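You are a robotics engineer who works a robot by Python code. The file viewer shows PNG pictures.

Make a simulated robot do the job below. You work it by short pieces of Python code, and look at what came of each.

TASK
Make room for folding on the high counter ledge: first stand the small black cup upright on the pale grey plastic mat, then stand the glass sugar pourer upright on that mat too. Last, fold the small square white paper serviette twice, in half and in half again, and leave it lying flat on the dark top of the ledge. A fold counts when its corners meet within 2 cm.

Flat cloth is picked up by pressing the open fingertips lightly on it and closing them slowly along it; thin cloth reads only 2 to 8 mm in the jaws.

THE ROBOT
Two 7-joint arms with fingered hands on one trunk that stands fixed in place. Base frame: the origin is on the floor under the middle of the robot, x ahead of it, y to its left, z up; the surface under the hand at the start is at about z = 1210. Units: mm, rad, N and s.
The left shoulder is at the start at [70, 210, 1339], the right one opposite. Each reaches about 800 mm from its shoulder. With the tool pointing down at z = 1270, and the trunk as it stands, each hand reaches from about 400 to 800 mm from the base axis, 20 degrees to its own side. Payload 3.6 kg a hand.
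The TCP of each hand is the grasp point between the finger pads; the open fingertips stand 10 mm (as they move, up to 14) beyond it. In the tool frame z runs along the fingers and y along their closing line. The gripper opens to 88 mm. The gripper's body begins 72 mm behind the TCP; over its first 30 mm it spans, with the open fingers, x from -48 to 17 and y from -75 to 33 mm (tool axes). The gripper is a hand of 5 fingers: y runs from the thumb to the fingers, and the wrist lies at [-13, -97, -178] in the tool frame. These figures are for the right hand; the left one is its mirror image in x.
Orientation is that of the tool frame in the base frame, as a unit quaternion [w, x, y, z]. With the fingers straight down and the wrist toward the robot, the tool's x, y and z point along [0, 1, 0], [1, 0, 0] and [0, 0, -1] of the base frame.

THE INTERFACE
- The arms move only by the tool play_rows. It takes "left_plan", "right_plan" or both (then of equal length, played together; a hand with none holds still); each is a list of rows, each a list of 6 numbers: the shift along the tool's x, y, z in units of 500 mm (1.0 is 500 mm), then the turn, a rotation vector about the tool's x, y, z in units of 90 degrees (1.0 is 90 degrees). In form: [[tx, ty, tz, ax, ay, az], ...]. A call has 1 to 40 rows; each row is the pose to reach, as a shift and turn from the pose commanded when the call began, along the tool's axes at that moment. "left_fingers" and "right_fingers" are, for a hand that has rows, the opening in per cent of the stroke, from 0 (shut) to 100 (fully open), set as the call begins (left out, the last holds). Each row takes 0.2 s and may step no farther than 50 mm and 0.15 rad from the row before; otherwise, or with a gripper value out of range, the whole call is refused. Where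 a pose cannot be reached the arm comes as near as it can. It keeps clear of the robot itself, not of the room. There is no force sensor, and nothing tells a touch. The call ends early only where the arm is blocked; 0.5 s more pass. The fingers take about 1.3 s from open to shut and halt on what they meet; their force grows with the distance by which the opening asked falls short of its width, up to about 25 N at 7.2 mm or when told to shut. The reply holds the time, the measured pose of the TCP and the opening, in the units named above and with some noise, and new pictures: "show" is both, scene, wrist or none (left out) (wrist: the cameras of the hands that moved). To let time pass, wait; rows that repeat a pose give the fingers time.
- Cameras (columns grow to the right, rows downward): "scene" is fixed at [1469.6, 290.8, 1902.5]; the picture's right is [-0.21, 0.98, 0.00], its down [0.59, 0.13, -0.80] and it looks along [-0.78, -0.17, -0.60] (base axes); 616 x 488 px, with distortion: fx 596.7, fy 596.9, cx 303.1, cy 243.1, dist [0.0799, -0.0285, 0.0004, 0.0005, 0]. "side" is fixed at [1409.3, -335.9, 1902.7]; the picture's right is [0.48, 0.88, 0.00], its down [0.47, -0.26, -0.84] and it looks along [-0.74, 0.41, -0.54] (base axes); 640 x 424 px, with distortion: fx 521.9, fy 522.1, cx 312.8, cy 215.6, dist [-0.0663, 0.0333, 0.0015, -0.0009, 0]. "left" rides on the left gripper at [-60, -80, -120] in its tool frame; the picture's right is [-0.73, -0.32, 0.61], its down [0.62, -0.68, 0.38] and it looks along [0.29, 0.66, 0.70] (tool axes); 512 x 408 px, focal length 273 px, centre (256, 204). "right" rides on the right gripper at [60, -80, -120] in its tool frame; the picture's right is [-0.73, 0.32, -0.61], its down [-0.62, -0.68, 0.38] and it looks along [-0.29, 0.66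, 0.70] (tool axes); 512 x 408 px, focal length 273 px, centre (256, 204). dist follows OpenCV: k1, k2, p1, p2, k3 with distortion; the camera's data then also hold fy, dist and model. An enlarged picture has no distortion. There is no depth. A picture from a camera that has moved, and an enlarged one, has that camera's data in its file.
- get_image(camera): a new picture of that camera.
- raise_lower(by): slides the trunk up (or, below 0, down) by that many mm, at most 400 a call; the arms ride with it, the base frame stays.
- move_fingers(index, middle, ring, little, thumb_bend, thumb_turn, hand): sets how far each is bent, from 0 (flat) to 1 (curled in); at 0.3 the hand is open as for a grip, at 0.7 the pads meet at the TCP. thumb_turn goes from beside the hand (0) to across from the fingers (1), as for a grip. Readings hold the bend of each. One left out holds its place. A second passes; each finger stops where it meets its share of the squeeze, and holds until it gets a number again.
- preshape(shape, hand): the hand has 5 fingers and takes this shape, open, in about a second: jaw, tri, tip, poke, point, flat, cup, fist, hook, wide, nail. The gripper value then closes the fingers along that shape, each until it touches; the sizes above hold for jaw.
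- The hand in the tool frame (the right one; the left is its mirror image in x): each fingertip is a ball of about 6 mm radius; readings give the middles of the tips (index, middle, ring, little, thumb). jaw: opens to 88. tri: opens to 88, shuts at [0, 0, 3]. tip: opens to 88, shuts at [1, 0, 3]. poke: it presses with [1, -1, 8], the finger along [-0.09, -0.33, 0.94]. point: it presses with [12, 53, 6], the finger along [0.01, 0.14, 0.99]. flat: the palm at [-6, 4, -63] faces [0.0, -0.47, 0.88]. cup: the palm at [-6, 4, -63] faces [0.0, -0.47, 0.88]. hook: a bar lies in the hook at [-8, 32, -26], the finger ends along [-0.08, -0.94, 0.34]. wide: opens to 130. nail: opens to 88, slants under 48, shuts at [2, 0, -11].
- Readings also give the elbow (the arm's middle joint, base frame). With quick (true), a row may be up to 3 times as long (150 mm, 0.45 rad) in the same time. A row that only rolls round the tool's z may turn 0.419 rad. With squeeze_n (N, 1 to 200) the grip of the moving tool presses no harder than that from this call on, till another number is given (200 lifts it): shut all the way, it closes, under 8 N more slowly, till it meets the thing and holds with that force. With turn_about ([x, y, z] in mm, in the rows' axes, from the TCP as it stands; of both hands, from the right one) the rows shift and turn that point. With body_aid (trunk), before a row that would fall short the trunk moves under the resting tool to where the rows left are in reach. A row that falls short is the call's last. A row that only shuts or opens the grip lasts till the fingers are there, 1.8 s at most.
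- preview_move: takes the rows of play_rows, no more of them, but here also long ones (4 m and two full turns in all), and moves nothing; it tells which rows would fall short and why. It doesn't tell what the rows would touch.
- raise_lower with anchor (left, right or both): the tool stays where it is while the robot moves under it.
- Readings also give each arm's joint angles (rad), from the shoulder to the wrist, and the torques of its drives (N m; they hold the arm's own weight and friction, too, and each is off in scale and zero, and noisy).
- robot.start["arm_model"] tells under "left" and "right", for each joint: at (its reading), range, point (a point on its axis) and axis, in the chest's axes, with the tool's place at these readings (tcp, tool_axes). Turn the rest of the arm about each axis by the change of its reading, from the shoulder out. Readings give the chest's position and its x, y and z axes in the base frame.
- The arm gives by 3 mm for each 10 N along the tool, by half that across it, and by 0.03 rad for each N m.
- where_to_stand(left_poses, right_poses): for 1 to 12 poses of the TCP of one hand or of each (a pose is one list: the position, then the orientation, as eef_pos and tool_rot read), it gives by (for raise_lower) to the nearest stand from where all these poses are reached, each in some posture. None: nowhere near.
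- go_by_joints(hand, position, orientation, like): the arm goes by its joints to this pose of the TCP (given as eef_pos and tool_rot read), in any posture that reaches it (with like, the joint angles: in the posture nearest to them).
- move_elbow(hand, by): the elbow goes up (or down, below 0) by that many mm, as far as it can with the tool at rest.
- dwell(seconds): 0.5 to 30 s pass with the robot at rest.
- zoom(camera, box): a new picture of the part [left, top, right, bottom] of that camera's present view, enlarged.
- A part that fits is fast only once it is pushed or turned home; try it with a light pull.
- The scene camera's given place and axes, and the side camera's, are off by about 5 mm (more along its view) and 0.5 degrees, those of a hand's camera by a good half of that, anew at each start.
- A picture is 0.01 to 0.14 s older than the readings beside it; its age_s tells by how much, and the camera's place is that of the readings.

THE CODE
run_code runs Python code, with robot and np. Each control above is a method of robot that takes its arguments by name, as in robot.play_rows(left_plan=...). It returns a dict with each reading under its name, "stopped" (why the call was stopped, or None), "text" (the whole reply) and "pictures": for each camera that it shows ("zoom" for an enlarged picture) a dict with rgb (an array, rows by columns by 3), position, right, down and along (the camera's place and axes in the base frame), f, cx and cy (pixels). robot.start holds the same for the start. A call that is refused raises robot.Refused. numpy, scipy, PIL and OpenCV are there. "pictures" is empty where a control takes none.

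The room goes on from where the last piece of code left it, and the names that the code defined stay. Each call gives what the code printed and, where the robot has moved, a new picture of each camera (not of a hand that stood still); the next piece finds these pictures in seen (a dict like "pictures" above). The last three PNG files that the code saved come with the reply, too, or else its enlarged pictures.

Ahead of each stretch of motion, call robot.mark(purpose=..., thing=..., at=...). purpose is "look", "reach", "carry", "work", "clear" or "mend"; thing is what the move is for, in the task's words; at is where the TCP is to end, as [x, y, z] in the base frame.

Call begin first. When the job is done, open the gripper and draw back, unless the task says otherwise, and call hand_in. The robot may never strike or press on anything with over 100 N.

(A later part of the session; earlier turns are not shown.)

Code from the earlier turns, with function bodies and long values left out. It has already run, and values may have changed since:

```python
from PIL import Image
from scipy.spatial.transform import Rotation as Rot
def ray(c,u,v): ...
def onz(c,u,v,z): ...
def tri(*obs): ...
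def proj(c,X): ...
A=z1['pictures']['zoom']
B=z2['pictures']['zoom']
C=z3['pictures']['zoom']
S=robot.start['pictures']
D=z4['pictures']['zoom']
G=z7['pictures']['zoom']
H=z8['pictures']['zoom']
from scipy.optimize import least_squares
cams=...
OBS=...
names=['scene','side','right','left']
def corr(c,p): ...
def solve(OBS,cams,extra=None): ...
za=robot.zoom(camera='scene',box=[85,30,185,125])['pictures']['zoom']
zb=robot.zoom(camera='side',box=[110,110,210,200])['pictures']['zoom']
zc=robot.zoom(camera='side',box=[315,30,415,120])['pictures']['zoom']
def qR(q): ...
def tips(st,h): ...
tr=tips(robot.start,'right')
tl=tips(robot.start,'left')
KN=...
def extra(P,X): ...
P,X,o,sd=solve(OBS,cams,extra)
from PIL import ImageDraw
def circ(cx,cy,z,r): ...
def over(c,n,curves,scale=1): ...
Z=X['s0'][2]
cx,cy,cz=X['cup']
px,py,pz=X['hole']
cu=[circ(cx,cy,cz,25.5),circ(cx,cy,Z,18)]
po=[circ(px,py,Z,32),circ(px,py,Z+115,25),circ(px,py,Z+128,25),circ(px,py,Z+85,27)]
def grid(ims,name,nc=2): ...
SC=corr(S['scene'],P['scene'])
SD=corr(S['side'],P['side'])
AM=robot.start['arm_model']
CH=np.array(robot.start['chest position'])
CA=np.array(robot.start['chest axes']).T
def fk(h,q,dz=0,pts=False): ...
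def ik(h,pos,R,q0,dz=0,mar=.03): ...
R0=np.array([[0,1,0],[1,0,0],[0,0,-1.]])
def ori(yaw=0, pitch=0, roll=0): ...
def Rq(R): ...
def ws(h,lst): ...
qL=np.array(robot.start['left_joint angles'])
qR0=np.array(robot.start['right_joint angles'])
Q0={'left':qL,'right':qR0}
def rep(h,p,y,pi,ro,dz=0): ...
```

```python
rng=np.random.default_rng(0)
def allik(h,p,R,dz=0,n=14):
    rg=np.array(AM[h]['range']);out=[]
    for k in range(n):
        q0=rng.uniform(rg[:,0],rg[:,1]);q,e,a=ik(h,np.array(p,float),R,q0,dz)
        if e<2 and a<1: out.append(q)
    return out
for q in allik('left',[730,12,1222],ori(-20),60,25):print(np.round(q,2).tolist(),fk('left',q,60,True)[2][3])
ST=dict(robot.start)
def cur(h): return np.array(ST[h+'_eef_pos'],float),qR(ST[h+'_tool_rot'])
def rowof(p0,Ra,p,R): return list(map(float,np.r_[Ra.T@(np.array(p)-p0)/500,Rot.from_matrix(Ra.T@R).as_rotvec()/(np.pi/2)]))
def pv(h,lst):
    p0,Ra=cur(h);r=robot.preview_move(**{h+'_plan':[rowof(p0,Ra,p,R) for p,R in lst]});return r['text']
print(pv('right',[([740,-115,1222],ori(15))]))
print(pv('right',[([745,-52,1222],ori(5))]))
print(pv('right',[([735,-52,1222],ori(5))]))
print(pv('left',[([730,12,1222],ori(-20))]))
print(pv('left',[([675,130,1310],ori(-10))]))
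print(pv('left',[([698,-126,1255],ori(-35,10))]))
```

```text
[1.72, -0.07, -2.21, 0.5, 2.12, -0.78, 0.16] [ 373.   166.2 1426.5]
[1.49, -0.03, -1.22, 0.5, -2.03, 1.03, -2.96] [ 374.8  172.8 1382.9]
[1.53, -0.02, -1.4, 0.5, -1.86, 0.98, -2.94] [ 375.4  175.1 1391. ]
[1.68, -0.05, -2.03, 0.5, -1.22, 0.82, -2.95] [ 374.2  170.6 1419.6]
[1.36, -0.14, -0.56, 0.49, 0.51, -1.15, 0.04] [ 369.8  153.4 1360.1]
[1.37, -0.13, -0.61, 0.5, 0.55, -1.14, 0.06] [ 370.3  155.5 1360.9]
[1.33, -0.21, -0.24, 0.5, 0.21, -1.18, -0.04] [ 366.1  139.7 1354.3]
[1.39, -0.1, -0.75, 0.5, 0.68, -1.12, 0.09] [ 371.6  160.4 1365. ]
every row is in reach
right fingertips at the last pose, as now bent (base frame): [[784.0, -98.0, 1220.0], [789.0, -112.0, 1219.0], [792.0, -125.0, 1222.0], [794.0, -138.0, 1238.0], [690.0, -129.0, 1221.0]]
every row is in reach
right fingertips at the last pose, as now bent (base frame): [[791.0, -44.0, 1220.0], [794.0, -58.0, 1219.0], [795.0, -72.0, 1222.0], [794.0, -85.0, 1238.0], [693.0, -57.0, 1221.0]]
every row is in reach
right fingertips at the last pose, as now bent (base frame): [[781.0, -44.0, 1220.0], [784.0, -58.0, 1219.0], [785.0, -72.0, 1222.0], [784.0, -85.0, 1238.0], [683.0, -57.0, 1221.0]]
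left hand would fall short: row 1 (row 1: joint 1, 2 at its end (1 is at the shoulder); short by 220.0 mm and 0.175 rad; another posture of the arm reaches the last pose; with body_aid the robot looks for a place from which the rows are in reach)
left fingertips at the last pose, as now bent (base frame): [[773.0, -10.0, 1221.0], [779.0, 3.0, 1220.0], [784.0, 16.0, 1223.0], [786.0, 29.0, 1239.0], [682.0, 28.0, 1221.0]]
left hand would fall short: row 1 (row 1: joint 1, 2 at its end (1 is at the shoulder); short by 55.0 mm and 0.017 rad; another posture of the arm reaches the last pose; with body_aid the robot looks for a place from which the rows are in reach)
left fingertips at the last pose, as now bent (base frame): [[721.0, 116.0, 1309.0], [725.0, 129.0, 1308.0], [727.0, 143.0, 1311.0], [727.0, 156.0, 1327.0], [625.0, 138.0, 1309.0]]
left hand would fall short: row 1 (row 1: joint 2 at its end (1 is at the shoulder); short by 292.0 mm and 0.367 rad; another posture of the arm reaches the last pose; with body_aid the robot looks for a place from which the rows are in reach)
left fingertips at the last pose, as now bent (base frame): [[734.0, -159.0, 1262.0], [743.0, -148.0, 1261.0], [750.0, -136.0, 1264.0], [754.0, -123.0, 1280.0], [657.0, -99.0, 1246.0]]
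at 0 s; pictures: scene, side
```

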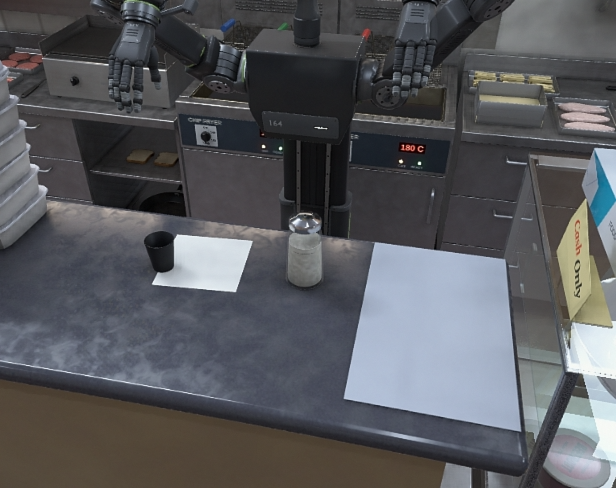

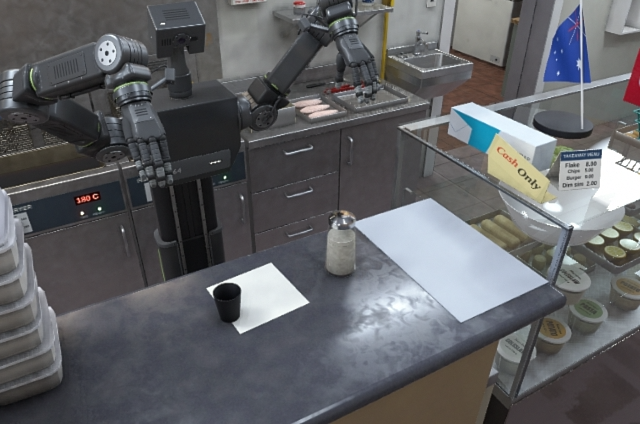

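```python
Q0['left']=np.array([1.9,0.4,-2.0,1.0,2.1,-0.6,0.3])
for p,y in(([655,-30,1400],20),([698,-126,1255],20),([698,-126,1300],20),([700,130,1430],40),([790,320,1259],60),([675,130,1303],40),([675,130,1303],25),([650,335,1307],55),([650,335,1307],40)):
    for ro in(-45,):print(rep('left',p,y,0,ro))
for q in allik('left',[698,-126,1255],ori(20,0,-45),0,25):print(np.round(q,2).tolist(),fk('left',q,0,True)[2][3])
q1,_,_=ik('left',np.array([655,-30,1400.]),ori(20,0,-45),Q0['left'])
for t in np.linspace(0,1,11):
    p,R,ps=fk('left',qL+(q1-qL)*t,0,True);print(round(t,1),p,ps[3],ps[5])
```

```text
left [655, -30, 1400] y20 p0 r-45 dz0: e=0.0 a=0.0 q=[2.5, 0.07, -2.54, 1.34, 2.29, -0.37, 1.55] elbow=[273.0, 215.0, 1569.0]
left [698, -126, 1255] y20 p0 r-45 dz0: e=0.0 a=0.0 q=[1.89, -0.02, -2.05, 1.03, 1.31, -0.59, 2.03] elbow=[364.0, 179.0, 1421.0]
left [698, -126, 1300] y20 p0 r-45 dz0: e=0.0 a=0.0 q=[2.06, -0.09, -2.26, 0.99, 1.7, -0.5, 1.9] elbow=[345.0, 159.0, 1465.0]
left [700, 130, 1430] y40 p0 r-45 dz0: e=0.0 a=0.0 q=[2.41, 0.38, -2.36, 1.27, 1.77, -0.71, 1.84] elbow=[279.0, 305.0, 1543.0]
left [790, 320, 1259] y60 p0 r-45 dz0: e=0.0 a=0.0 q=[1.94, 0.5, -2.33, 0.89, 1.42, -0.6, 2.01] elbow=[338.0, 338.0, 1420.0]
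left [675, 130, 1303] y40 p0 r-45 dz0: e=0.0 a=0.0 q=[1.93, 0.68, -1.83, 1.62, 1.0, -0.97, 2.17] elbow=[311.0, 382.0, 1422.0]
left [675, 130, 1303] y25 p0 r-45 dz0: e=0.0 a=0.0 q=[2.0, 0.72, -1.94, 1.55, 1.28, -0.67, 1.79] elbow=[300.0, 392.0, 1431.0]
left [650, 335, 1307] y55 p0 r-45 dz0: e=0.0 a=0.0 q=[2.02, 1.08, -1.89, 1.69, 1.01, -0.98, 2.04] elbow=[225.0, 468.0, 1403.0]
left [650, 335, 1307] y40 p0 r-45 dz0: e=0.0 a=0.0 q=[2.1, 1.11, -2.01, 1.6, 1.32, -0.73, 1.62] elbow=[214.0, 474.0, 1408.0]
[1.36, -0.04, -1.02, 1.03, -2.55, 1.06, -1.55] [ 371.2  173.9 1287.7]
[1.21, -0.17, -0.67, 1.03, 0.32, -1.15, 1.38] [ 357.   140.4 1252.6]
[1.41, -0.01, -1.13, 1.03, 0.67, -1.02, 1.65] [ 373.9  181.2 1301. ]
[1.12, -0.32, -0.38, 1.03, 0.09, -1.19, 1.19] [ 340.5  104.6 1236.7]
[1.73, 0.04, -1.73, 1.03, 1.08, -0.76, 1.93] [ 374.   192.6 1380.8]
[1.18, -0.2, -0.6, 1.03, 0.27, -1.17, 1.33] [ 353.4  132.3 1247.6]
[1.57, 0.04, -1.44, 1.03, 0.88, -0.9, 1.8] [ 377.   193.1 1341.1]
[1.79, 0.02, -1.86, 1.03, -1.97, 0.7, -1.17] [ 371.   188.8 1397.2]
[1.47, 0.02, -1.26, 1.03, -2.38, 0.97, -1.43] [ 376.   187.7 1317.2]
[1.87, -0.01, -2.0, 1.03, -1.87, 0.62, -1.12] [ 366.2  181.7 1415.4]
[1.82, 0.01, -1.92, 1.03, 1.21, -0.67, 1.99] [ 369.2  186.1 1404.9]
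[1.87, -0.01, -2.01, 1.03, 1.29, -0.61, 2.02] [ 365.8  181.  1416.7]
[1.27, -0.1, -0.83, 1.03, -2.7, 1.12, -1.66] [ 364.4  157.2 1266.7]
[1.77, 0.03, -1.82, 1.03, -2.0, 0.72, -1.18] [ 372.   190.1 1392.4]
[1.79, 0.02, -1.85, 1.03, 1.17, -0.7, 1.97] [ 371.1  188.9 1396.8]
0.0 [ 489.3  255.3 1515.7] [ 149.9  385.8 1578.3] [ 391.9  268.  1693.2]
0.1 [ 470.5  390.3 1521.9] [  89.2  445.7 1536.1] [ 344.3  422.2 1677.6]
0.2 [ 459.6  482.1 1476.5] [  58.5  489.7 1468.1] [ 312.7  538.5 1604.7]
0.3 [ 482.6  509.  1405.3] [  66.9  513.7 1393.6] [ 326.3  593.7 1503.1]
0.4 [ 537.9  464.7 1344.8] [ 111.7  515.8 1334.1] [ 385.9  579.7 1414.3]
0.5 [ 599.8  361.4 1318.4] [ 179.4  496.7 1306.4] [ 465.4  504.9 1368.5]
0.6 [ 639.2  226.8 1322.6] [ 250.4  459.1 1317.7] [ 530.6  391.8 1369.1]
0.7 [ 646.1   95.8 1336.4] [ 305.   407.5 1363.8] [ 560.9  269.4 1397.9]
0.8 [ 636.7    0.3 1343.8] [ 329.3  346.5 1432.4] [ 558.7  164.8 1433.5]
0.9 [ 636.9  -41.2 1354. ] [ 317.6  281.  1506.4] [ 540.7   95.2 1469.4]
1.0 [ 655.  -30. 1400.] [ 272.8  214.5 1569.3] [ 517.9   63.4 1516.9]
at 0 s; pictures: none, as the robot has not moved
```

```python
print('sign top near',tri((SC,586,199),(SD,497,135)))
print('box top near corner',tri((SC,596,149),(SD,451,108)))
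for tgt,o_ in(([610,60,1500],(20,0,-45)),([620,40,1480],(20,0,-45))):
    q1,e,a=ik('left',np.array(tgt,float),ori(*o_),np.array([2.6,.4,-2.5,1.5,2.2,-.6,1.4]));print(e,a,np.round(q1,2).tolist())
    for t in np.linspace(0,1,11):
        p,R,ps=fk('left',qL+(q1-qL)*t,0,True);print(round(t,1),p,ps[3],ps[5])
```

```text
sign top near (array([ 661.7,  541.5, 1425. ]), [1.9, 1.9])
box top near corner (array([ 454.9,  592.7, 1406.1]), [0.1, 0.1])
0.0010370111995340046 0.0005002784103588337 [2.65, 0.38, -2.38, 1.41, 2.27, -0.65, 1.37]
0.0 [ 489.3  255.3 1515.7] [ 149.9  385.8 1578.3] [ 391.9  268.  1693.2]
0.1 [ 461.9  381.1 1532.9] [  85.5  439.2 1544. ] [ 336.9  407.3 1690.5]
0.2 [ 440.3  470.8 1504.4] [  48.3  480.7 1484.7] [ 295.   518.6 1637.7]
0.3 [ 449.4  507.7 1450.6] [  47.1  507.4 1417.5] [ 293.5  583.1 1556.3]
0.4 [ 491.5  486.  1402.8] [  80.5  517.6 1361.8] [ 337.2  592.  1481.3]
0.5 [ 547.4  413.2 1383. ] [ 137.6  511.1 1333.6] [ 407.3  548.1 1441. ]
0.6 [ 591.6  308.2 1392.5] [ 201.   489.2 1340.8] [ 474.   465.4 1443.7]
0.7 [ 610.5  197.1 1415.8] [ 252.3  454.6 1381.8] [ 514.   364.6 1477.5]
0.8 [ 610.1  107.  1437.6] [ 277.2  410.5 1446.6] [ 521.4  268.2 1523. ]
0.9 [ 607.3   58.4 1458.9] [ 268.  360. 1520.] [ 504.5  194.6 1568.7]
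1.0 [ 610.   60. 1500.] [ 225.1  306.1 1586. ] [ 472.9  153.4 1616.8]
0.0008168363376801615 0.0002493912760744962 [2.62, 0.33, -2.4, 1.41, 2.25, -0.59, 1.42]
0.0 [ 489.3  255.3 1515.7] [ 149.9  385.8 1578.3] [ 391.9  268.  1693.2]
0.1 [ 463.7  382.5 1530.9] [  86.3  440.3 1542.6] [ 338.4  409.5 1688.2]
0.2 [ 444.3  472.6 1499.6] [  50.4  482.4 1481.9] [ 298.6  521.4 1632.1]
0.3 [ 456.1  507.9 1443. ] [  50.8  508.7 1413.6] [ 299.9  584.3 1547.5]
0.4 [ 500.9  482.5 1393.2] [  86.3  517.7 1357.3] [ 346.6  589.3 1470.4]
0.5 [ 558.2  404.4 1372.3] [ 145.2  509.1 1329.1] [ 418.5  540.1 1429.3]
0.6 [ 602.1  293.8 1380.9] [ 210.2  484.7 1337. ] [ 485.3  451.8 1431.5]
0.7 [ 619.2  178.3 1402.6] [ 262.5  447.2 1378.9] [ 523.8  346.4 1464.2]
0.8 [ 617.2   85.9 1421.7] [ 287.8  400.  1444.5] [ 529.6  247.5 1507.5]
0.9 [ 614.5   37.2 1439.9] [ 278.8  346.7 1518.4] [ 512.6  173.5 1550.4]
1.0 [ 620.   40. 1480.] [ 236.   290.2 1584.5] [ 482.9  133.4 1596.8]
at 0 s; pictures: none, as the robot has not moved
```

```python
CMD={h:cur(h) for h in('left','right')}
def upd(r,show=True):
    ST.update({k:v for k,v in r.items() if k not in('pictures','text')})
    if r.get('stopped'):print('STOPPED',r['stopped'])
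    return r
def stat(h):
    p,R=cur(h);print(h,p,'err',p-CMD[h][0],'ang',round(float(np.degrees(Rot.from_matrix(CMD[h][1].T@R).magnitude())),2),'w',ST[h+'_width'],'q',np.round(ST[h+'_joint angles'],2).tolist(),'elb',ST[h+'_elbow'],'t',ST['clock'])
robot.mark(purpose='reach',thing='small black cup',at=[698,-126,1255])
upd(robot.preshape(shape='tri',hand='left'))
tgt=np.array([610,60,1510.]);Rt=ori(20,0,-45)
r=upd(robot.go_by_joints(hand='left',position=tgt.tolist(),orientation=Rq(Rt),like=[2.65,0.38,-2.38,1.41,2.27,-0.65,1.37]))
CMD['left']=(tgt,Rt)
print(r['text'])
```

```text
Traceback (most recent call last):
  File "code11", line 12, in <module>
    r=upd(robot.go_by_joints(hand='left',position=tgt.tolist(),orientation=Rq(Rt),like=[2.65,0.38,-2.38,1.41,2.27,-0.65,1.37]))
          ~~~~~~~~~~~~~~~~~~^^^^^^^^^^^^^^^^^^^^^^^^^^^^^^^^^^^^^^^^^^^^^^^^^^^^^^^^^^^^^^^^^^^^^^^^^^^^^^^^^^^^^^^^^^^^^^^^^^
Refused: it found no way there; nothing moved
at 1 s; pictures: scene, side
```

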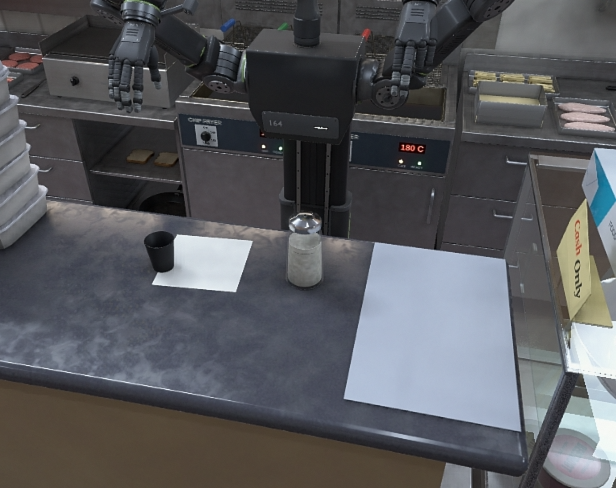

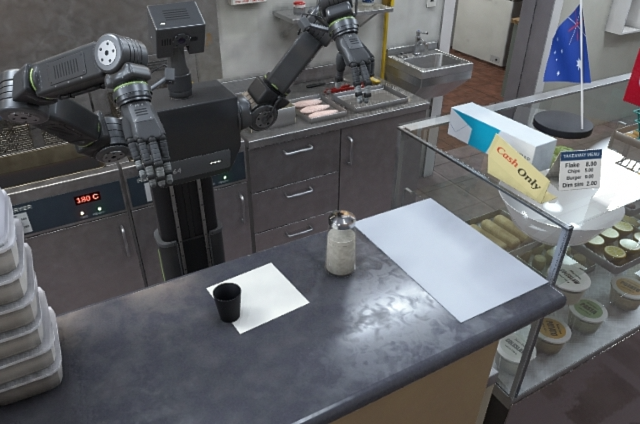

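```python
from scipy.optimize import minimize
def fkfast(h,Q,dz=0):
    m=AM[h];n=len(Q);R=np.tile(np.eye(3),(n,1,1));t=np.zeros((n,3));ps=[]
    for i in range(7):
        a=np.array(m['axis'][i]);a/=np.linalg.norm(a);p=np.array(m['point'][i])
        ps.append(CH+[0,0,dz]+(R@p+t)@CA.T)
        Ri=Rot.from_rotvec(np.outer(Q[:,i]-m['at'][i],a)).as_matrix()
        t=np.einsum('nij,nj->ni',R,p-Ri@p)+t;R=R@Ri
    return CH+[0,0,dz]+(R@np.array(m['tcp'])+t)@CA.T, CA@R@np.array(m['tool_axes']).T, np.array(ps)
ts=np.linspace(0,1,25)
def boxd(p,lo,hi): return np.linalg.norm(np.maximum(0,np.maximum(np.array(lo)-p,p-np.array(hi))),axis=-1)
def ev(q):
    p,R,ps=fkfast('left',qL+np.outer(ts,q-qL))
    a,b=p[0],p[-1];s=np.clip((p-a)@(b-a)/((b-a)@(b-a)),0,1);dev=np.linalg.norm(p-a-np.outer(s,b-a),axis=1)
    dev2=np.linalg.norm(p-a-np.outer(ts,b-a),axis=1)
    sink=min(a[2],b[2])-p[:,2]
    body=np.concatenate([ps[3]+(ps[5]-ps[3])*u for u in np.linspace(0,1,5)]+[ps[5]+(p-ps[5])*u for u in np.linspace(0,1,5)])
    cl=np.minimum.reduce([boxd(body,[355,500,0],[930,1200,1340]),boxd(body,[440,535,0],[850,1200,1430]),boxd(body,[640,95,0],[710,165,1350]),boxd(body,[540,-900,0],[960,500,1215])])
    return p,R,dev,sink,cl,dev2
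Rg=ori(20,0,-45)
def cost(q):
    p,R,dev,sink,cl,_=ev(q)
    return (np.linalg.norm(p[-1]-[620,20,1440])/100)**2+Rot.from_matrix(Rg.T@R[-1]).magnitude()**2*2
best=[]
rg=np.array(AM['left']['range']);bd=[(a+.2,b-.2) for a,b in rg];bd[1]=(0,1.0)
for s in range(6):
    q0=np.array([rng.uniform(.3,2),.8,rng.uniform(-2,0),1.7,rng.uniform(0,2),-.9,rng.uniform(.5,2)])
    o_=minimize(cost,q0,method='SLSQP',bounds=bd,constraints=[{'type':'ineq','fun':lambda q:(lambda e:np.r_[(180-e[2])/100,(35-e[3])/100,(e[4].min()-95)/100])(ev(q))}],options={'maxiter':80})
    p,R,dev,sink,cl,dev2=ev(o_.x)
    print(o_.success,round(o_.fun,2),np.round(o_.x,2).tolist(),p[-1],round(np.degrees(Rot.from_matrix(Rg.T@R[-1]).magnitude())),dev.max().round(),dev2.max().round(),sink.max().round(),cl.min().round())
    best.append((o_.fun,o_.x))
```

```text
True 3.29 [1.14, 1.0, -0.64, 2.03, 1.69, -0.72, 1.32] [ 495.3  100.8 1431. ] 42 180.0 237.0 35.0 95.0
True 3.29 [1.14, 1.0, -0.64, 2.03, 1.69, -0.72, 1.32] [ 495.2  100.8 1431. ] 42 180.0 237.0 35.0 95.0
True 3.29 [1.14, 1.0, -0.64, 2.03, 1.69, -0.72, 1.32] [ 495.2  100.8 1431. ] 42 180.0 237.0 35.0 95.0
True 17.38 [1.09, 0.51, -0.61, 2.31, 2.66, 1.21, 2.8] [ 501.1  184.9 1554.3] 140 147.0 176.0 0.0 95.0
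True 2.8 [2.29, 0.99, -2.07, 2.12, 2.66, 0.26, 0.44] [ 505.    49.2 1458.5] 47 180.0 255.0 5.0 95.0
True 17.38 [1.09, 0.51, -0.61, 2.31, 2.66, 1.21, 2.8] [ 501.1  185.1 1554.5] 140 147.0 176.0 0.0 95.0
at 1 s; pictures: none, as the robot has not moved
```

```python
qe=best[0][1];tgt,Rt=fk('left',qe)
p,R,ps=fkfast('left',qL+np.outer(np.linspace(0,1,6),qe-qL))
print(np.c_[p,ps[3],ps[5]])
r=upd(robot.go_by_joints(hand='left',position=tgt.tolist(),orientation=Rq(Rt),like=qe.tolist()))
CMD['left']=(tgt,Rt)
stat('left');print(ST['left_fingertips'],ST['left_bend'])
print(pv('left',[([640,-40,1370],ori(20,0,-45)),([698,-126,1255],ori(20,0,-45)),([698,-126,1300],ori(20,0,-45)),([700,130,1430],ori(40,0,-45)),([790,320,1259],ori(60,0,-45))]))
```

```text
[[ 489.3  255.3 1515.7  149.9  385.8 1578.3  391.9  268.  1693.2]
 [ 470.8  372.  1504.6   88.6  455.3 1524.3  342.6  400.8 1659.2]
 [ 470.4  419.1 1453.3   66.2  500.9 1441.3  323.   477.6 1579.8]
 [ 498.   379.3 1405.7   92.1  517.3 1356.4  346.4  479.3 1496.3]
 [ 522.6  261.9 1399.   158.5  502.8 1297.7  390.3  407.4 1449. ]
 [ 495.3  100.8 1431.   243.1  459.2 1283.6  411.1  284.6 1447.9]]
left [ 496.6  101.9 1431.3] err [1.3 1.1 0.3] ang 0.17 w 86.4 q [-0.36, 2.29, 0.4, 2.04, 1.11, 0.39, 2.37] elb [167.8, 433.6, 1526.1] t 3.9
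[[-6.9, 49.1, 1.5], [7.3, 49.8, 2.9], [20.7, -7.0, -45.9], [31.5, -7.7, -51.8], [0.4, -49.9, 0.7]] [0.31, 0.3, 0.95, 0.96, 0.3, 0.97]
left hand would fall short: row 1, 2, 3, 4, 5 (row 1: joint 1, 2 at its end (1 is at the shoulder); short by 46.0 mm and 0.157 rad; another posture of the arm reaches the last pose; with body_aid the robot looks for a place from which the rows are in reach)
left fingertips at the last pose, as now bent (base frame): [[819.0, 358.0, 1261.0], [811.0, 363.0, 1251.0], [745.0, 337.0, 1276.0], [734.0, 342.0, 1273.0], [764.0, 275.0, 1257.0]]
at 4 s; pictures: scene, left, side
```

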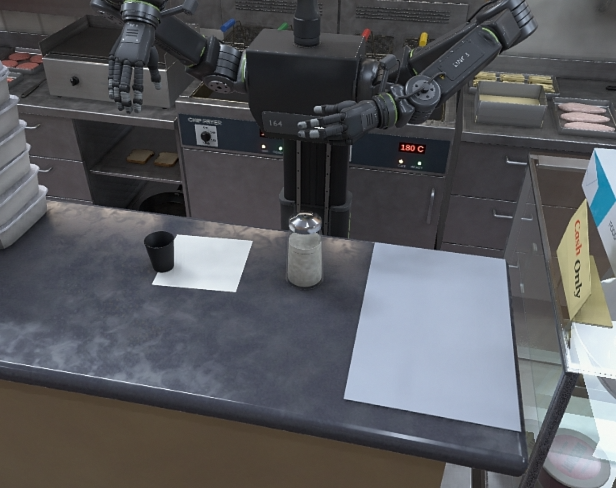

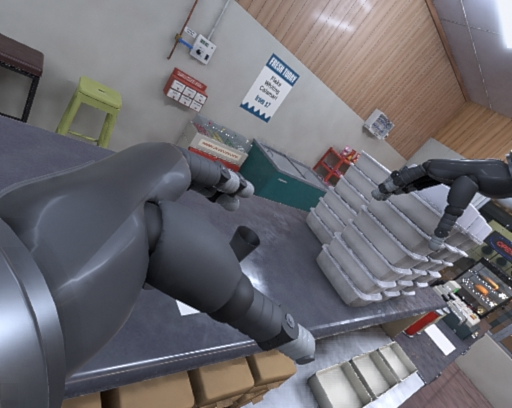

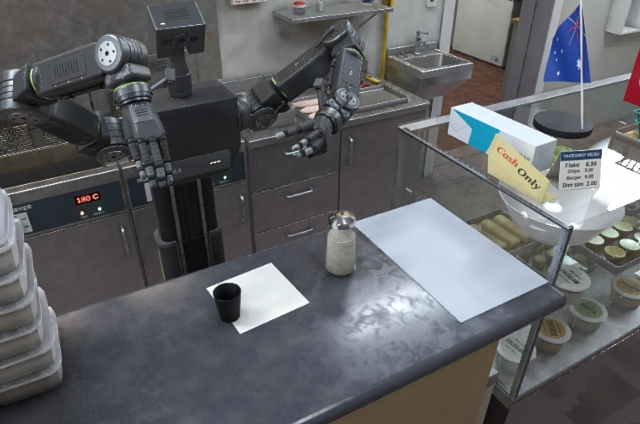

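```python
qL=np.array(ST['left_joint angles'])
for tg in([610,60,1500],[640,0,1440],[655,-30,1400],[600,30,1430],[560,60,1450]):
  for q1s in(1.7,2.1,2.5):
    def f(q):
        p,Rr=fk('left',q);return np.r_[p-tg,200*Rot.from_matrix(Rg.T@Rr).as_rotvec(),100*(q[0]-q1s)]
    q=least_squares(f,np.array([q1s,.4,-2.2,1.5,1.8,-.6,1.6])).x
    p,R,dev,sink,cl,dev2=ev(q)
    print(tg,np.round(q,2).tolist(),'dev',dev.max().round(),dev2.max().round(),'sink',sink.max().round(),'clear',cl.min().round())
```

```text
[610, 60, 1500] [1.7, 0.38, -0.77, 1.41, 1.03, -1.57, 1.45] dev 363.0 371.0 sink 12.0 clear 53.0
[610, 60, 1500] [2.1, 0.56, -1.45, 1.41, 1.49, -1.18, 1.58] dev 343.0 351.0 sink 7.0 clear 60.0
[610, 60, 1500] [2.5, 0.49, -2.1, 1.41, 1.95, -0.81, 1.51] dev 329.0 337.0 sink 19.0 clear 42.0
[640, 0, 1440] [1.7, 0.34, -1.02, 1.37, 1.03, -1.35, 1.58] dev 355.0 386.0 sink 61.0 clear 35.0
[640, 0, 1440] [2.1, 0.43, -1.67, 1.37, 1.46, -0.98, 1.71] dev 335.0 365.0 sink 52.0 clear 34.0
[640, 0, 1440] [2.5, 0.25, -2.35, 1.37, 2.08, -0.55, 1.59] dev 318.0 344.0 sink 62.0 clear 25.0
[655, -30, 1400] [1.7, 0.31, -1.17, 1.34, 1.03, -1.23, 1.65] dev 354.0 395.0 sink 62.0 clear 1.0
[655, -30, 1400] [2.1, 0.34, -1.81, 1.34, 1.45, -0.85, 1.8] dev 333.0 371.0 sink 51.0 clear 9.0
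[655, -30, 1400] [2.5, 0.06, -2.54, 1.34, 2.3, -0.37, 1.55] dev 316.0 349.0 sink 68.0 clear 0.0
[600, 30, 1430] [1.7, 0.51, -1.06, 1.62, 1.1, -1.37, 1.68] dev 312.0 334.0 sink 46.0 clear 50.0
[600, 30, 1430] [2.1, 0.59, -1.63, 1.62, 1.39, -1.03, 1.81] dev 300.0 322.0 sink 32.0 clear 57.0
[600, 30, 1430] [2.5, 0.47, -2.2, 1.62, 1.74, -0.64, 1.81] dev 287.0 307.0 sink 26.0 clear 52.0
[560, 60, 1450] [1.7, 0.61, -0.97, 1.77, 1.16, -1.48, 1.7] dev 291.0 303.0 sink 21.0 clear 83.0
[560, 60, 1450] [2.1, 0.72, -1.51, 1.77, 1.41, -1.14, 1.8] dev 284.0 296.0 sink 6.0 clear 85.0
[560, 60, 1450] [2.5, 0.65, -2.04, 1.77, 1.66, -0.81, 1.82] dev 277.0 288.0 sink 0.0 clear 75.0
at 4 s; pictures: none, as the robot has not moved
```

```python
def swivel(q,q1s):
    pt,Rt_=fk('left',q)
    def f(x):
        p,Rr=fk('left',x);return np.r_[p-pt,200*Rot.from_matrix(Rt_.T@Rr).as_rotvec(),100*(x[0]-q1s)]
    return least_squares(f,q).x
res=[]
for q1s in(2.2,2.5):
  for s in range(4):
    bd=[(a+.2,b-.2) for a,b in rg];bd[1]=(0,1.05);bd[0]=(q1s-.01,q1s+.01)
    q0=np.array([q1s,.8,-2,2.1,rng.uniform(0,2.5),rng.uniform(-.8,.8),rng.uniform(.5,2.5)])
    o_=minimize(cost,q0,method='SLSQP',bounds=bd,constraints=[{'type':'ineq','fun':lambda q:(lambda e:np.r_[(185-e[2])/100,(35-e[3])/100,(e[4].min()-80)/100])(ev(q))}],options={'maxiter':80})
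    p,R,dev,sink,cl,dev2=ev(o_.x)
    print(o_.success,round(o_.fun,2),np.round(o_.x,2).tolist(),p[-1],round(np.degrees(Rot.from_matrix(Rg.T@R[-1]).magnitude())),dev.max().round(),dev2.max().round(),sink.max().round(),cl.min().round())
    res.append(o_.x)
```

```text
True 2.62 [2.19, 1.05, -1.79, 2.25, 0.72, -1.05, 2.3] [ 539.6  143.1 1417.2] 26 185.0 208.0 21.0 109.0
True 2.99 [2.19, 0.87, -1.87, 2.31, 0.47, -0.65, 2.64] [ 471.3   -2.9 1407.1] 32 185.0 224.0 0.0 119.0
True 2.99 [2.19, 0.87, -1.87, 2.31, 0.47, -0.65, 2.64] [ 471.3   -2.9 1407.1] 32 185.0 224.0 0.0 119.0
True 2.99 [2.19, 0.87, -1.87, 2.31, 0.47, -0.65, 2.64] [ 471.3   -2.9 1407.1] 32 185.0 224.0 0.0 119.0
True 3.13 [2.51, 0.66, -2.2, 2.31, 0.45, -0.66, 2.8] [ 471.6  -13.7 1378.9] 27 185.0 224.0 0.0 113.0
True 3.13 [2.51, 0.66, -2.2, 2.31, 0.45, -0.66, 2.8] [ 471.6  -13.7 1378.9] 27 185.0 224.0 0.0 113.0
True 3.13 [2.51, 0.66, -2.2, 2.31, 0.45, -0.66, 2.8] [ 471.6  -13.7 1378.9] 27 185.0 224.0 0.0 113.0
True 2.63 [2.51, 0.98, -2.18, 2.24, 0.68, -0.9, 2.5] [ 542.8  145.  1415.2] 26 185.0 209.0 21.0 107.0
at 4 s; pictures: none, as the robot has not moved
```

```python
qe=res[-1];tgt,Rt=fk('left',qe)
robot.mark(purpose='reach',thing='small black cup',at=[698,-126,1255])
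r=upd(robot.go_by_joints(hand='left',position=tgt.tolist(),orientation=Rq(Rt),like=qe.tolist()))
CMD['left']=(tgt,Rt)
stat('left')
print(pv('left',[([640,-40,1370],ori(20,0,-45)),([698,-126,1255],ori(20,0,-45)),([698,-126,1300],ori(20,0,-45)),([700,130,1430],ori(40,0,-45)),([790,320,1259],ori(60,0,-45))]))
```

```text
Traceback (most recent call last):
  File "code16", line 4, in <module>
    r=upd(robot.go_by_joints(hand='left',position=tgt.tolist(),orientation=Rq(Rt),like=qe.tolist()))
          ~~~~~~~~~~~~~~~~~~^^^^^^^^^^^^^^^^^^^^^^^^^^^^^^^^^^^^^^^^^^^^^^^^^^^^^^^^^^^^^^^^^^^^^^^
Refused: it found no way there; nothing moved
at 4 s; pictures: scene, side
```

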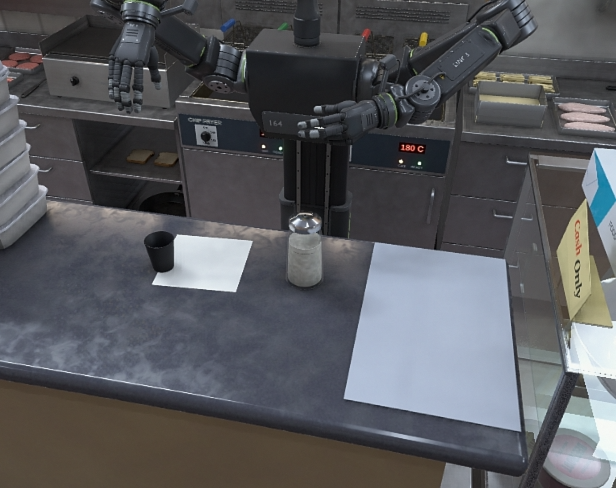

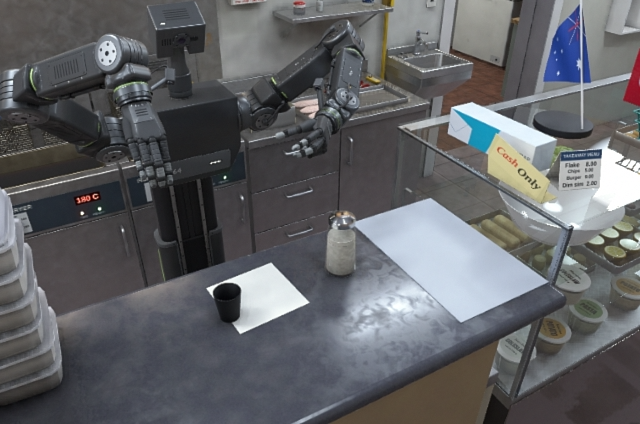

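```python
print(pv('left',[(tgt,Rt)]))
print(pv('left',[([610,60,1510],Rg)]))
def pvs(h,lst):
    t=pv(h,lst);return t.split('\n')[0]
import time
t0=time.time()
for via,o_ in(([400,250,1400],(0,0,-80)),([380,300,1350],(20,0,-80)),([450,330,1420],(30,0,-80)),([400,150,1330],(-10,0,-80)),([420,400,1450],(40,0,-100)),([350,100,1400],(-20,0,-90))):
    print(via,o_,pvs('left',[(via,ori(*o_)),([640,-40,1370],Rg),([698,-126,1255],Rg)]))
print(time.time()-t0)
```

```text
every row is in reach
left fingertips at the last pose, as now bent (base frame): [[582.0, 164.0, 1436.0], [582.0, 172.0, 1424.0], [507.0, 181.0, 1419.0], [502.0, 190.0, 1414.0], [503.0, 117.0, 1397.0]]
left hand would fall short: row 1 (row 1: joint 2, 7 at its end (1 is at the shoulder); short by 88.0 mm and 0.454 rad; another posture of the arm reaches the last pose; with body_aid the robot looks for a place from which the rows are in reach)
left fingertips at the last pose, as now bent (base frame): [[657.0, 69.0, 1513.0], [655.0, 78.0, 1502.0], [587.0, 101.0, 1527.0], [582.0, 112.0, 1524.0], [562.0, 41.0, 1509.0]]
[400, 250, 1400] (0, 0, -80) left hand would fall short: row 2, 3 (row 2: joint 1, 2 at its end (1 is at the shoulder); short by 51.0 mm and 0.087 rad; another posture of the arm reaches the last pose; with body_aid the robot looks for a place from which the rows are in reach)
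[380, 300, 1350] (20, 0, -80) every row is in reach
[450, 330, 1420] (30, 0, -80) left hand would fall short: row 2, 3 (row 2: joint 1, 2 at its end (1 is at the shoulder); short by 54.0 mm and 0.087 rad; another posture of the arm reaches the last pose; with body_aid the robot looks for a place from which the rows are in reach)
[400, 150, 1330] (-10, 0, -80) left hand would fall short: row 2, 3 (row 2: joint 1, 2 at its end (1 is at the shoulder); short by 50.0 mm and 0.14 rad; another posture of the arm reaches the last pose; with body_aid the robot looks for a place from which the rows are in reach)
[420, 400, 1450] (40, 0, -100) every row is in reach
[350, 100, 1400] (-20, 0, -90) left hand would fall short: row 2, 3 (row 2: joint 1, 2 at its end (1 is at the shoulder); short by 52.0 mm and 0.175 rad; another posture of the arm reaches the last pose; with body_aid the robot looks for a place from which the rows are in reach)
4.134724855422974
at 4 s; pictures: scene, side
```

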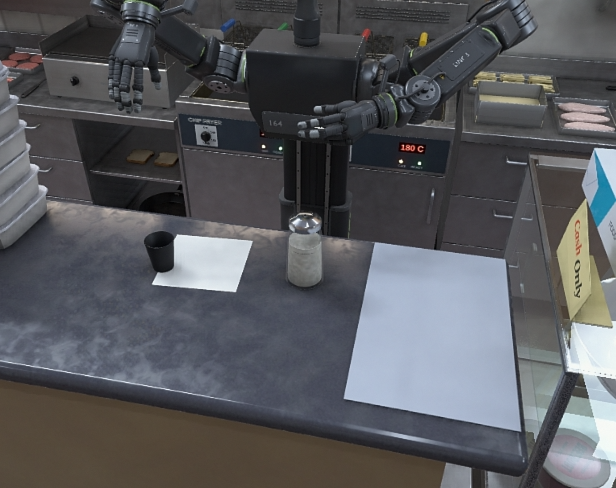

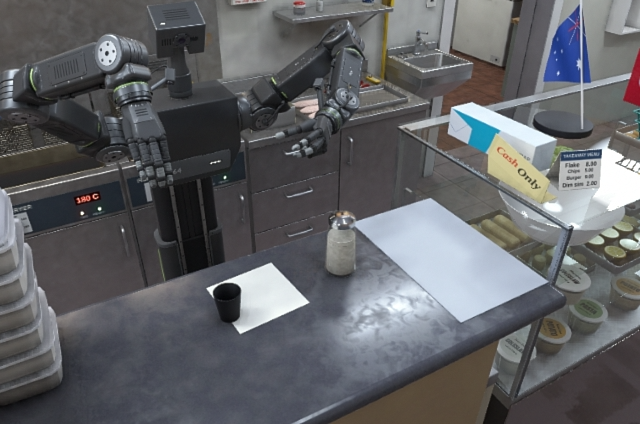

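```python
from scipy.interpolate import PchipInterpolator
from scipy.spatial.transform import RotationSpline
def path(h,wps,v=45,w=0.13,start=None,ease=True,n=None):
    """smooth path through waypoints [(pos,R)], returns list of (pos,R) one per row"""
    p0,Ra=start or CMD[h]
    Ps=np.array([p0]+[np.array(p,float) for p,_ in wps]);Rs=[Ra]+[R for _,R in wps]
    d=[max(np.linalg.norm(Ps[i+1]-Ps[i])/v,Rot.from_matrix(Rs[i].T@Rs[i+1]).magnitude()/w,1e-3) for i in range(len(wps))]
    T=np.r_[0,np.cumsum(d)];fp=PchipInterpolator(T,Ps)
    rv=np.array([Rot.from_matrix(Ra.T@R).as_rotvec() for R in Rs]);fr=PchipInterpolator(T,rv)
    tt=np.linspace(0,T[-1],600);pp=fp(tt);rr=Rot.from_rotvec(fr(tt))
    ds=np.maximum(np.linalg.norm(np.diff(pp,axis=0),axis=1)/v,(rr[:-1].inv()*rr[1:]).magnitude()/w)+1e-9
    s=np.r_[0,np.cumsum(ds)]
    N=n or int(np.ceil(s[-1]))+(2 if ease else 0)
    st=np.ones(N)
    if ease and N>=4: st[0]=.6;st[-1]=.3;st[-2]=.7
    u=np.cumsum(st)/st.sum()*s[-1];ti=np.interp(u,s,tt)
    return [(fp(t),Ra@Rot.from_rotvec(fr(t)).as_matrix()) for t in ti]
def rows(h,pl): return [rowof(CMD[h][0],CMD[h][1],p,R) for p,R in pl]
def prev(**pls):
    return robot.preview_move(**{h+'_plan':rows(h,pl) for h,pl in pls.items()})['text'].split('\n')[0]
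def play(left=None,right=None,lf=None,rf=None,**kw):
    a={}
    if left: a['left_plan']=rows('left',left)
    if right:a['right_plan']=rows('right',right)
    if lf is not None:a['left_fingers']=lf
    if rf is not None:a['right_fingers']=rf
    r=upd(robot.play_rows(**a,**kw))
    for h,pl in(('left',left),('right',right)):
        if pl:
            CMD[h]=(np.array(pl[-1][0]),pl[-1][1]);stat(h)
            if r.get('stopped') or 'short' in r['text']:print(r['text'])
    return r
CMD['left']=fk('left',best[0][1]) if False else CMD['left']
print(CMD['left'][0],cur('left')[0])
Rc=CMD['left'][1];print(Rc)
appr=Rg[:,2]
for via,o_ in(([380,300,1350],(20,0,-80)),([400,260,1390],(20,0,-85)),([380,240,1400],(15,0,-90)),([420,280,1400],(25,0,-90)),([400,220,1420],(20,0,-100)),([360,220,1400],(10,0,-90)),([440,300,1420],(30,0,-100)),([400,300,1420],(20,0,-95))):
    pl=path('left',[(via,ori(*o_)),([620,-10,1385],Rg),([698,-126,1255],Rg)])
    print(via,o_,len(pl),prev(left=pl)[:150])
```

```text
[ 495.3  100.8 1431. ] [ 496.6  101.9 1431.3]
[[ 0.1  1.  -0.1]
 [ 0.2 -0.1 -1. ]
 [-1.   0.1 -0.2]]
[380, 300, 1350] (20, 0, -80) 21 left hand would fall short: row 15, 16, 17, 18, 19, 20, 21 (row 15: joint 1, 2 at its end (1 is at the shoulder); short by 12.0 mm and 0.017 rad; anot
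[400, 260, 1390] (20, 0, -85) 19 left hand would fall short: row 13, 14, 15, 16, 17, 18, 19 (row 13: joint 1, 2 at its end (1 is at the shoulder); short by 13.0 mm and 0.017 rad; anot
[380, 240, 1400] (15, 0, -90) 19 every row is in reach
[420, 280, 1400] (25, 0, -90) 19 every row is in reach
[400, 220, 1420] (20, 0, -100) 19 left hand would fall short: row 5, 6, 10, 11, 12, 13, 14, 15, 16, 17, 18, 19 (row 5: joint 4 at its end (1 is at the shoulder); short by 15.0 mm and 0
[360, 220, 1400] (10, 0, -90) 19 left hand would fall short: row 5, 6, 13, 14, 15, 16, 17, 18, 19 (row 5: joint 4 at its end (1 is at the shoulder); short by 9.0 mm and 0.035 rad; ano
[440, 300, 1420] (30, 0, -100) 21 every row is in reach
[400, 300, 1420] (20, 0, -95) 20 left hand would fall short: row 14, 15, 16, 17, 18, 19, 20 (row 14: joint 1, 2 at its end (1 is at the shoulder); short by 9.0 mm and 0.017 rad; anoth
at 4 s; pictures: scene, side
```

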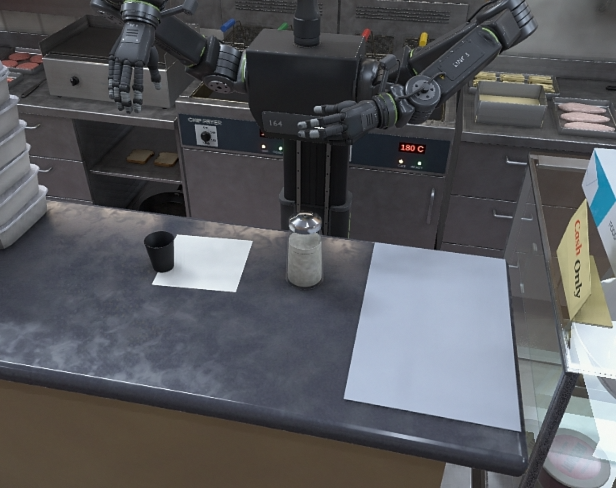

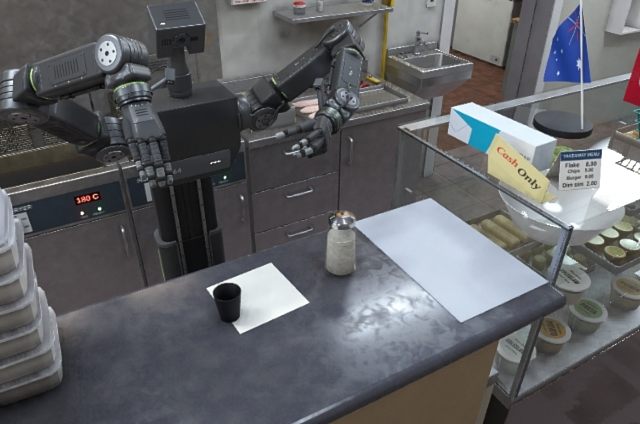

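```python
robot.mark(purpose='mend',thing='arm posture, to reach the small black cup',at=[420,280,1400])
pl=path('left',[([420,280,1400],ori(25,0,-90))],ease=False)
print(len(pl),prev(left=pl))
r=play(left=pl)
pl=path('left',[([620,-10,1400],Rg),([698,-126,1255],Rg)]);print(len(pl),prev(left=pl))
```

```text
5 every row is in reach
left [ 421.1  279.1 1401.6] err [ 1.1 -0.9  1.6] ang 0.14 w 86.4 q [1.09, 2.01, -1.01, 2.41, 1.23, 0.08, 2.13] elb [-19.4, 497.7, 1403.4] t 5.4
15 every row is in reach
at 5 s; pictures: scene, left, side
```

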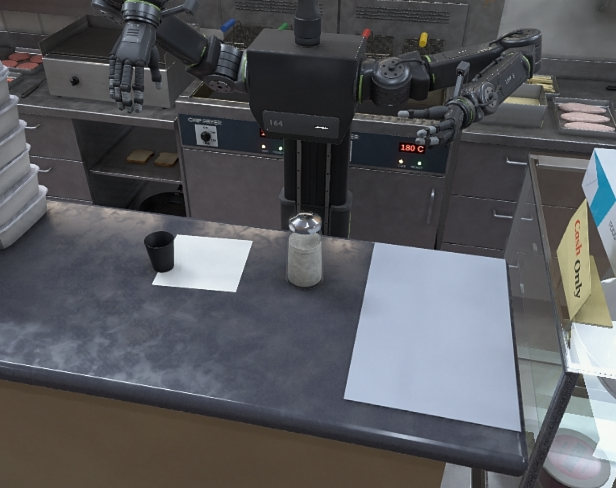

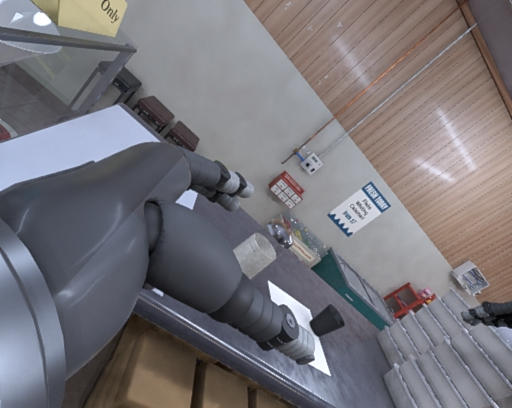

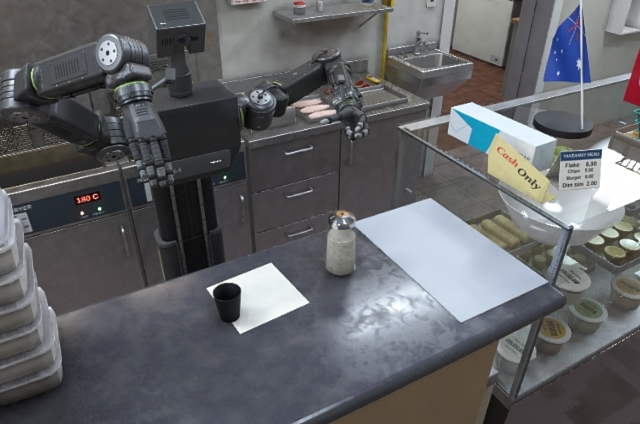

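```python
r=upd(robot.move_elbow(hand='left',by=-120));stat('left')
pre=np.array([698.3,-126.5,1255])-Rg[:,2]*60+[0,0,12]
pl=path('left',[([610,10,1400],Rg),(pre,Rg)]);t=prev(left=pl+[([698,-126,1255],Rg)]);print(len(pl),t)
if t.startswith('every') and ST['left_joint angles'][1]<1.55:
    robot.mark(purpose='reach',thing='small black cup',at=[698,-126,1255])
    r=play(left=pl,lf=88)
```

```text
left [ 420.8  279.  1401.8] err [ 0.8 -1.   1.8] ang 0.18 w 86.4 q [1.16, 2.0, -1.04, 2.41, 0.86, 0.04, 2.5] elb [-19.4, 498.8, 1396.3] t 6.5
14 every row is in reach
at 7 s; pictures: scene, side
```

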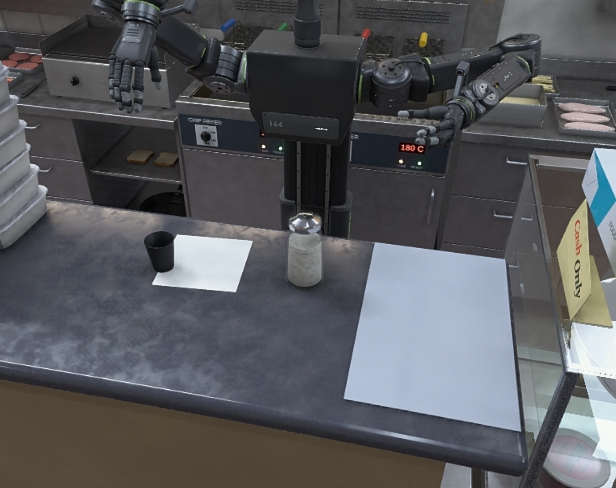

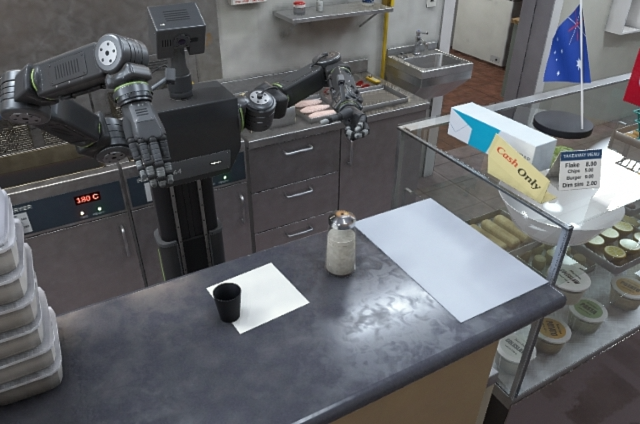

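```python
print(r['text'][:200])
ok=[]
for via in([610,10,1400],[600,20,1405],[590,30,1410],[620,0,1395],[600,0,1420]):
    pl_=path('left',[(via,Rg),(pre,Rg)]);t=prev(left=pl_+[([698,-126,1255],Rg)]);print(via,t[:120]);ok.append(t.startswith('every'))
if all(ok):
    pl=path('left',[([600,20,1405],Rg),(pre,Rg)])
    print(np.array([p for p,_ in pl]))
    robot.mark(purpose='reach',thing='small black cup',at=[698,-126,1255])
    r=play(left=pl,lf=88)
```

```text
clock: 6.5
left_eef_pos: [420.8, 279.0, 1401.8]
left_tool_rot: [0.596, 0.381, 0.597, -0.379]
left_width: 86.4
left_shape: tri
left_bend: [0.31, 0.3, 0.95, 0.96, 0.3, 0.97]
left_fingertips: [[-6.9, 49.
[610, 10, 1400] every row is in reach
[600, 20, 1405] every row is in reach
[590, 30, 1410] every row is in reach
[620, 0, 1395] every row is in reach
[600, 0, 1420] every row is in reach
[[ 430.5  263.9 1400.8]
 [ 448.4  236.7 1401.9]
 [ 467.2  208.5 1402.9]
 [ 487.2  178.8 1403.7]
 [ 509.4  146.4 1404.3]
 [ 532.7  113.  1404.7]
 [ 556.3   79.8 1404.9]
 [ 580.2   46.8 1405. ]
 [ 604.4   14.1 1404.6]
 [ 627.5  -16.2 1391.2]
 [ 647.6  -41.9 1367. ]
 [ 665.9  -64.8 1338.8]
 [ 678.4  -80.1 1318.2]
 [ 683.8  -86.6 1309.4]]
left [ 684.8  -87.8 1309.4] err [ 1.  -1.2 -0. ] ang 0.14 w 76.4 q [1.69, 0.19, -1.44, 1.22, 0.99, -0.99, 1.81] elb [373.7, 239.4, 1376.2] t 11.2
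at 11 s; pictures: scene, left, side
```

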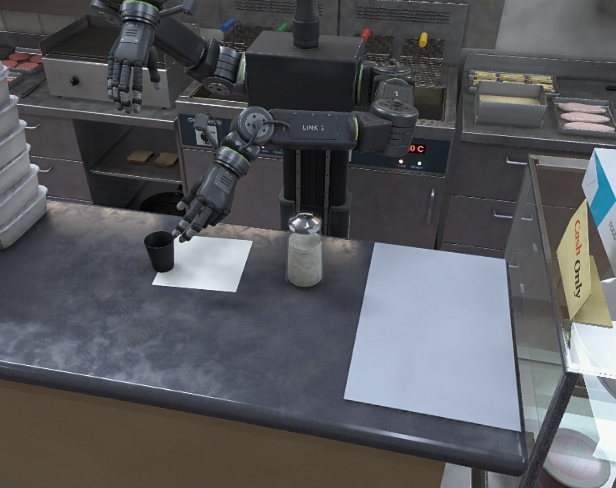

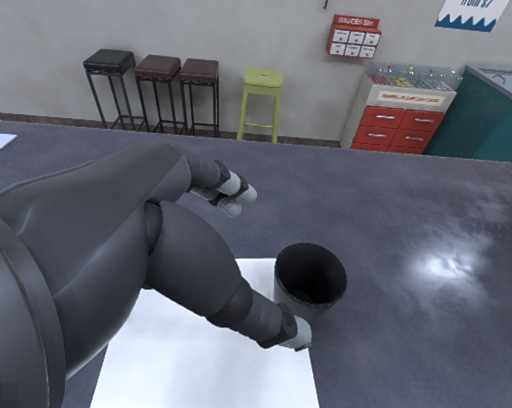

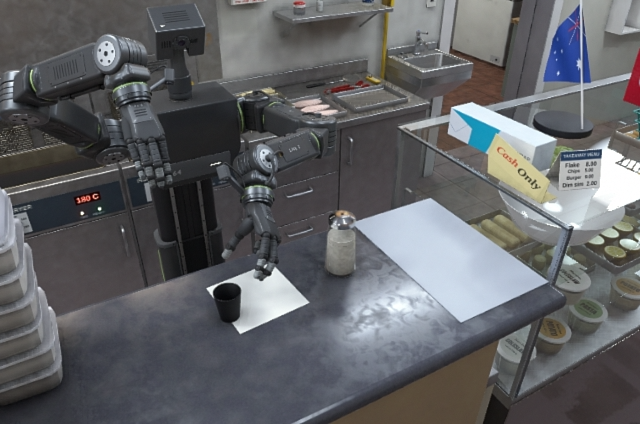

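```python
L=seen['left']
sq=np.array([X[k] for k in('s0','s1','s2','s3','s0')])
grid([over(L,None,cu+[sq],2)],'o.png',1)
print(ST['left_fingertips'],ST['chest position'])
```

```text
[[-7.5, 45.8, 3.2], [6.7, 44.6, 2.9], [20.7, -7.0, -45.9], [31.5, -7.7, -51.8], [-0.5, -45.5, 2.4]] [3.4, -1.5, 1333.5]
at 11 s; pictures: o.png
```

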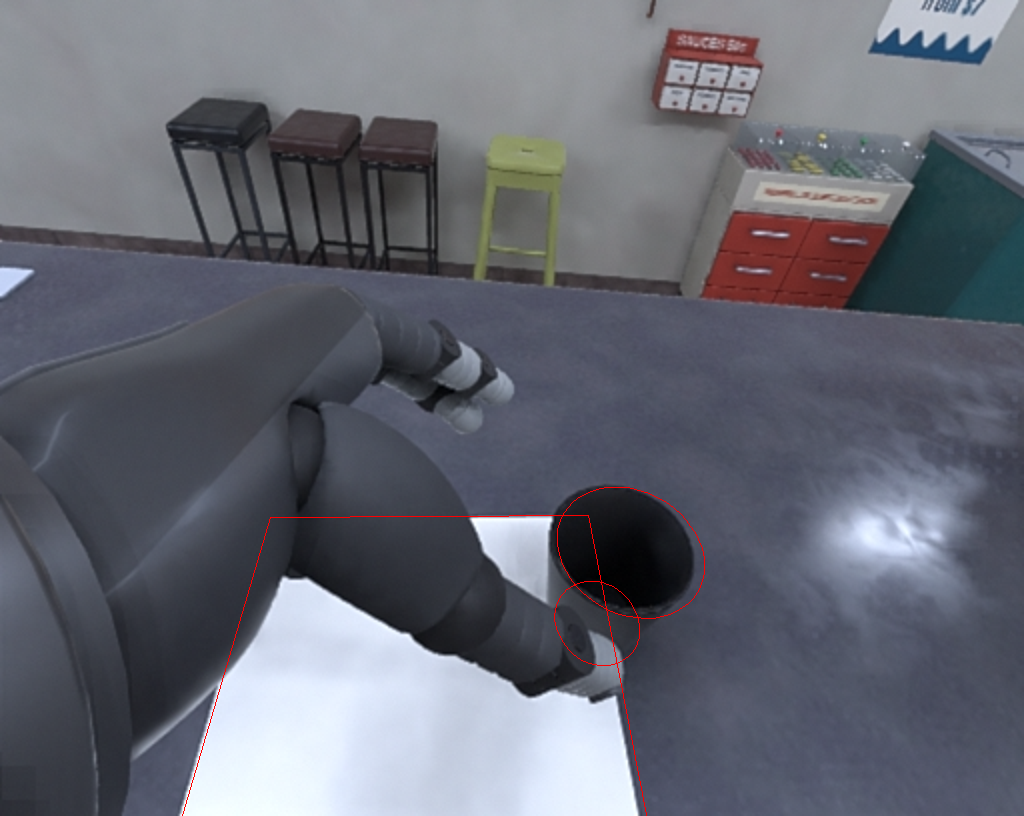

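```python
gc=np.array([698.3,-125.0,1256])
pl=path('left',[(gc,Rg)],v=25)
r=play(left=pl)
r=play(left=[(gc,Rg)]*2,lf=0,squeeze_n=8)
print(ST['left_fingertips'],ST['left_bend'])
za=robot.zoom(camera='scene',box=[110,180,250,300])
```

```text
left [ 698.4 -124.  1256.4] err [0.1 1.  0.4] ang 0.18 w 76.4 q [1.61, 0.06, -1.5, 1.07, 0.92, -0.89, 1.85] elb [378.3, 200.4, 1350.8] t 12.7
left [ 698.2 -125.2 1256.6] err [-0.1 -0.2  0.6] ang 0.22 w 41.1 q [1.61, 0.06, -1.5, 1.07, 0.92, -0.89, 1.85] elb [377.4, 200.1, 1351.6] t 15.4
[[-6.7, 26.4, 2.8], [6.4, 26.3, 2.5], [21.0, -5.8, -53.2], [29.4, -5.3, -58.1], [-0.1, -27.8, 1.8]] [0.51, 0.52, 1.0, 1.0, 0.51, 1.0]
at 15 s; pictures: scene, left, side, 074_zoom.png
```

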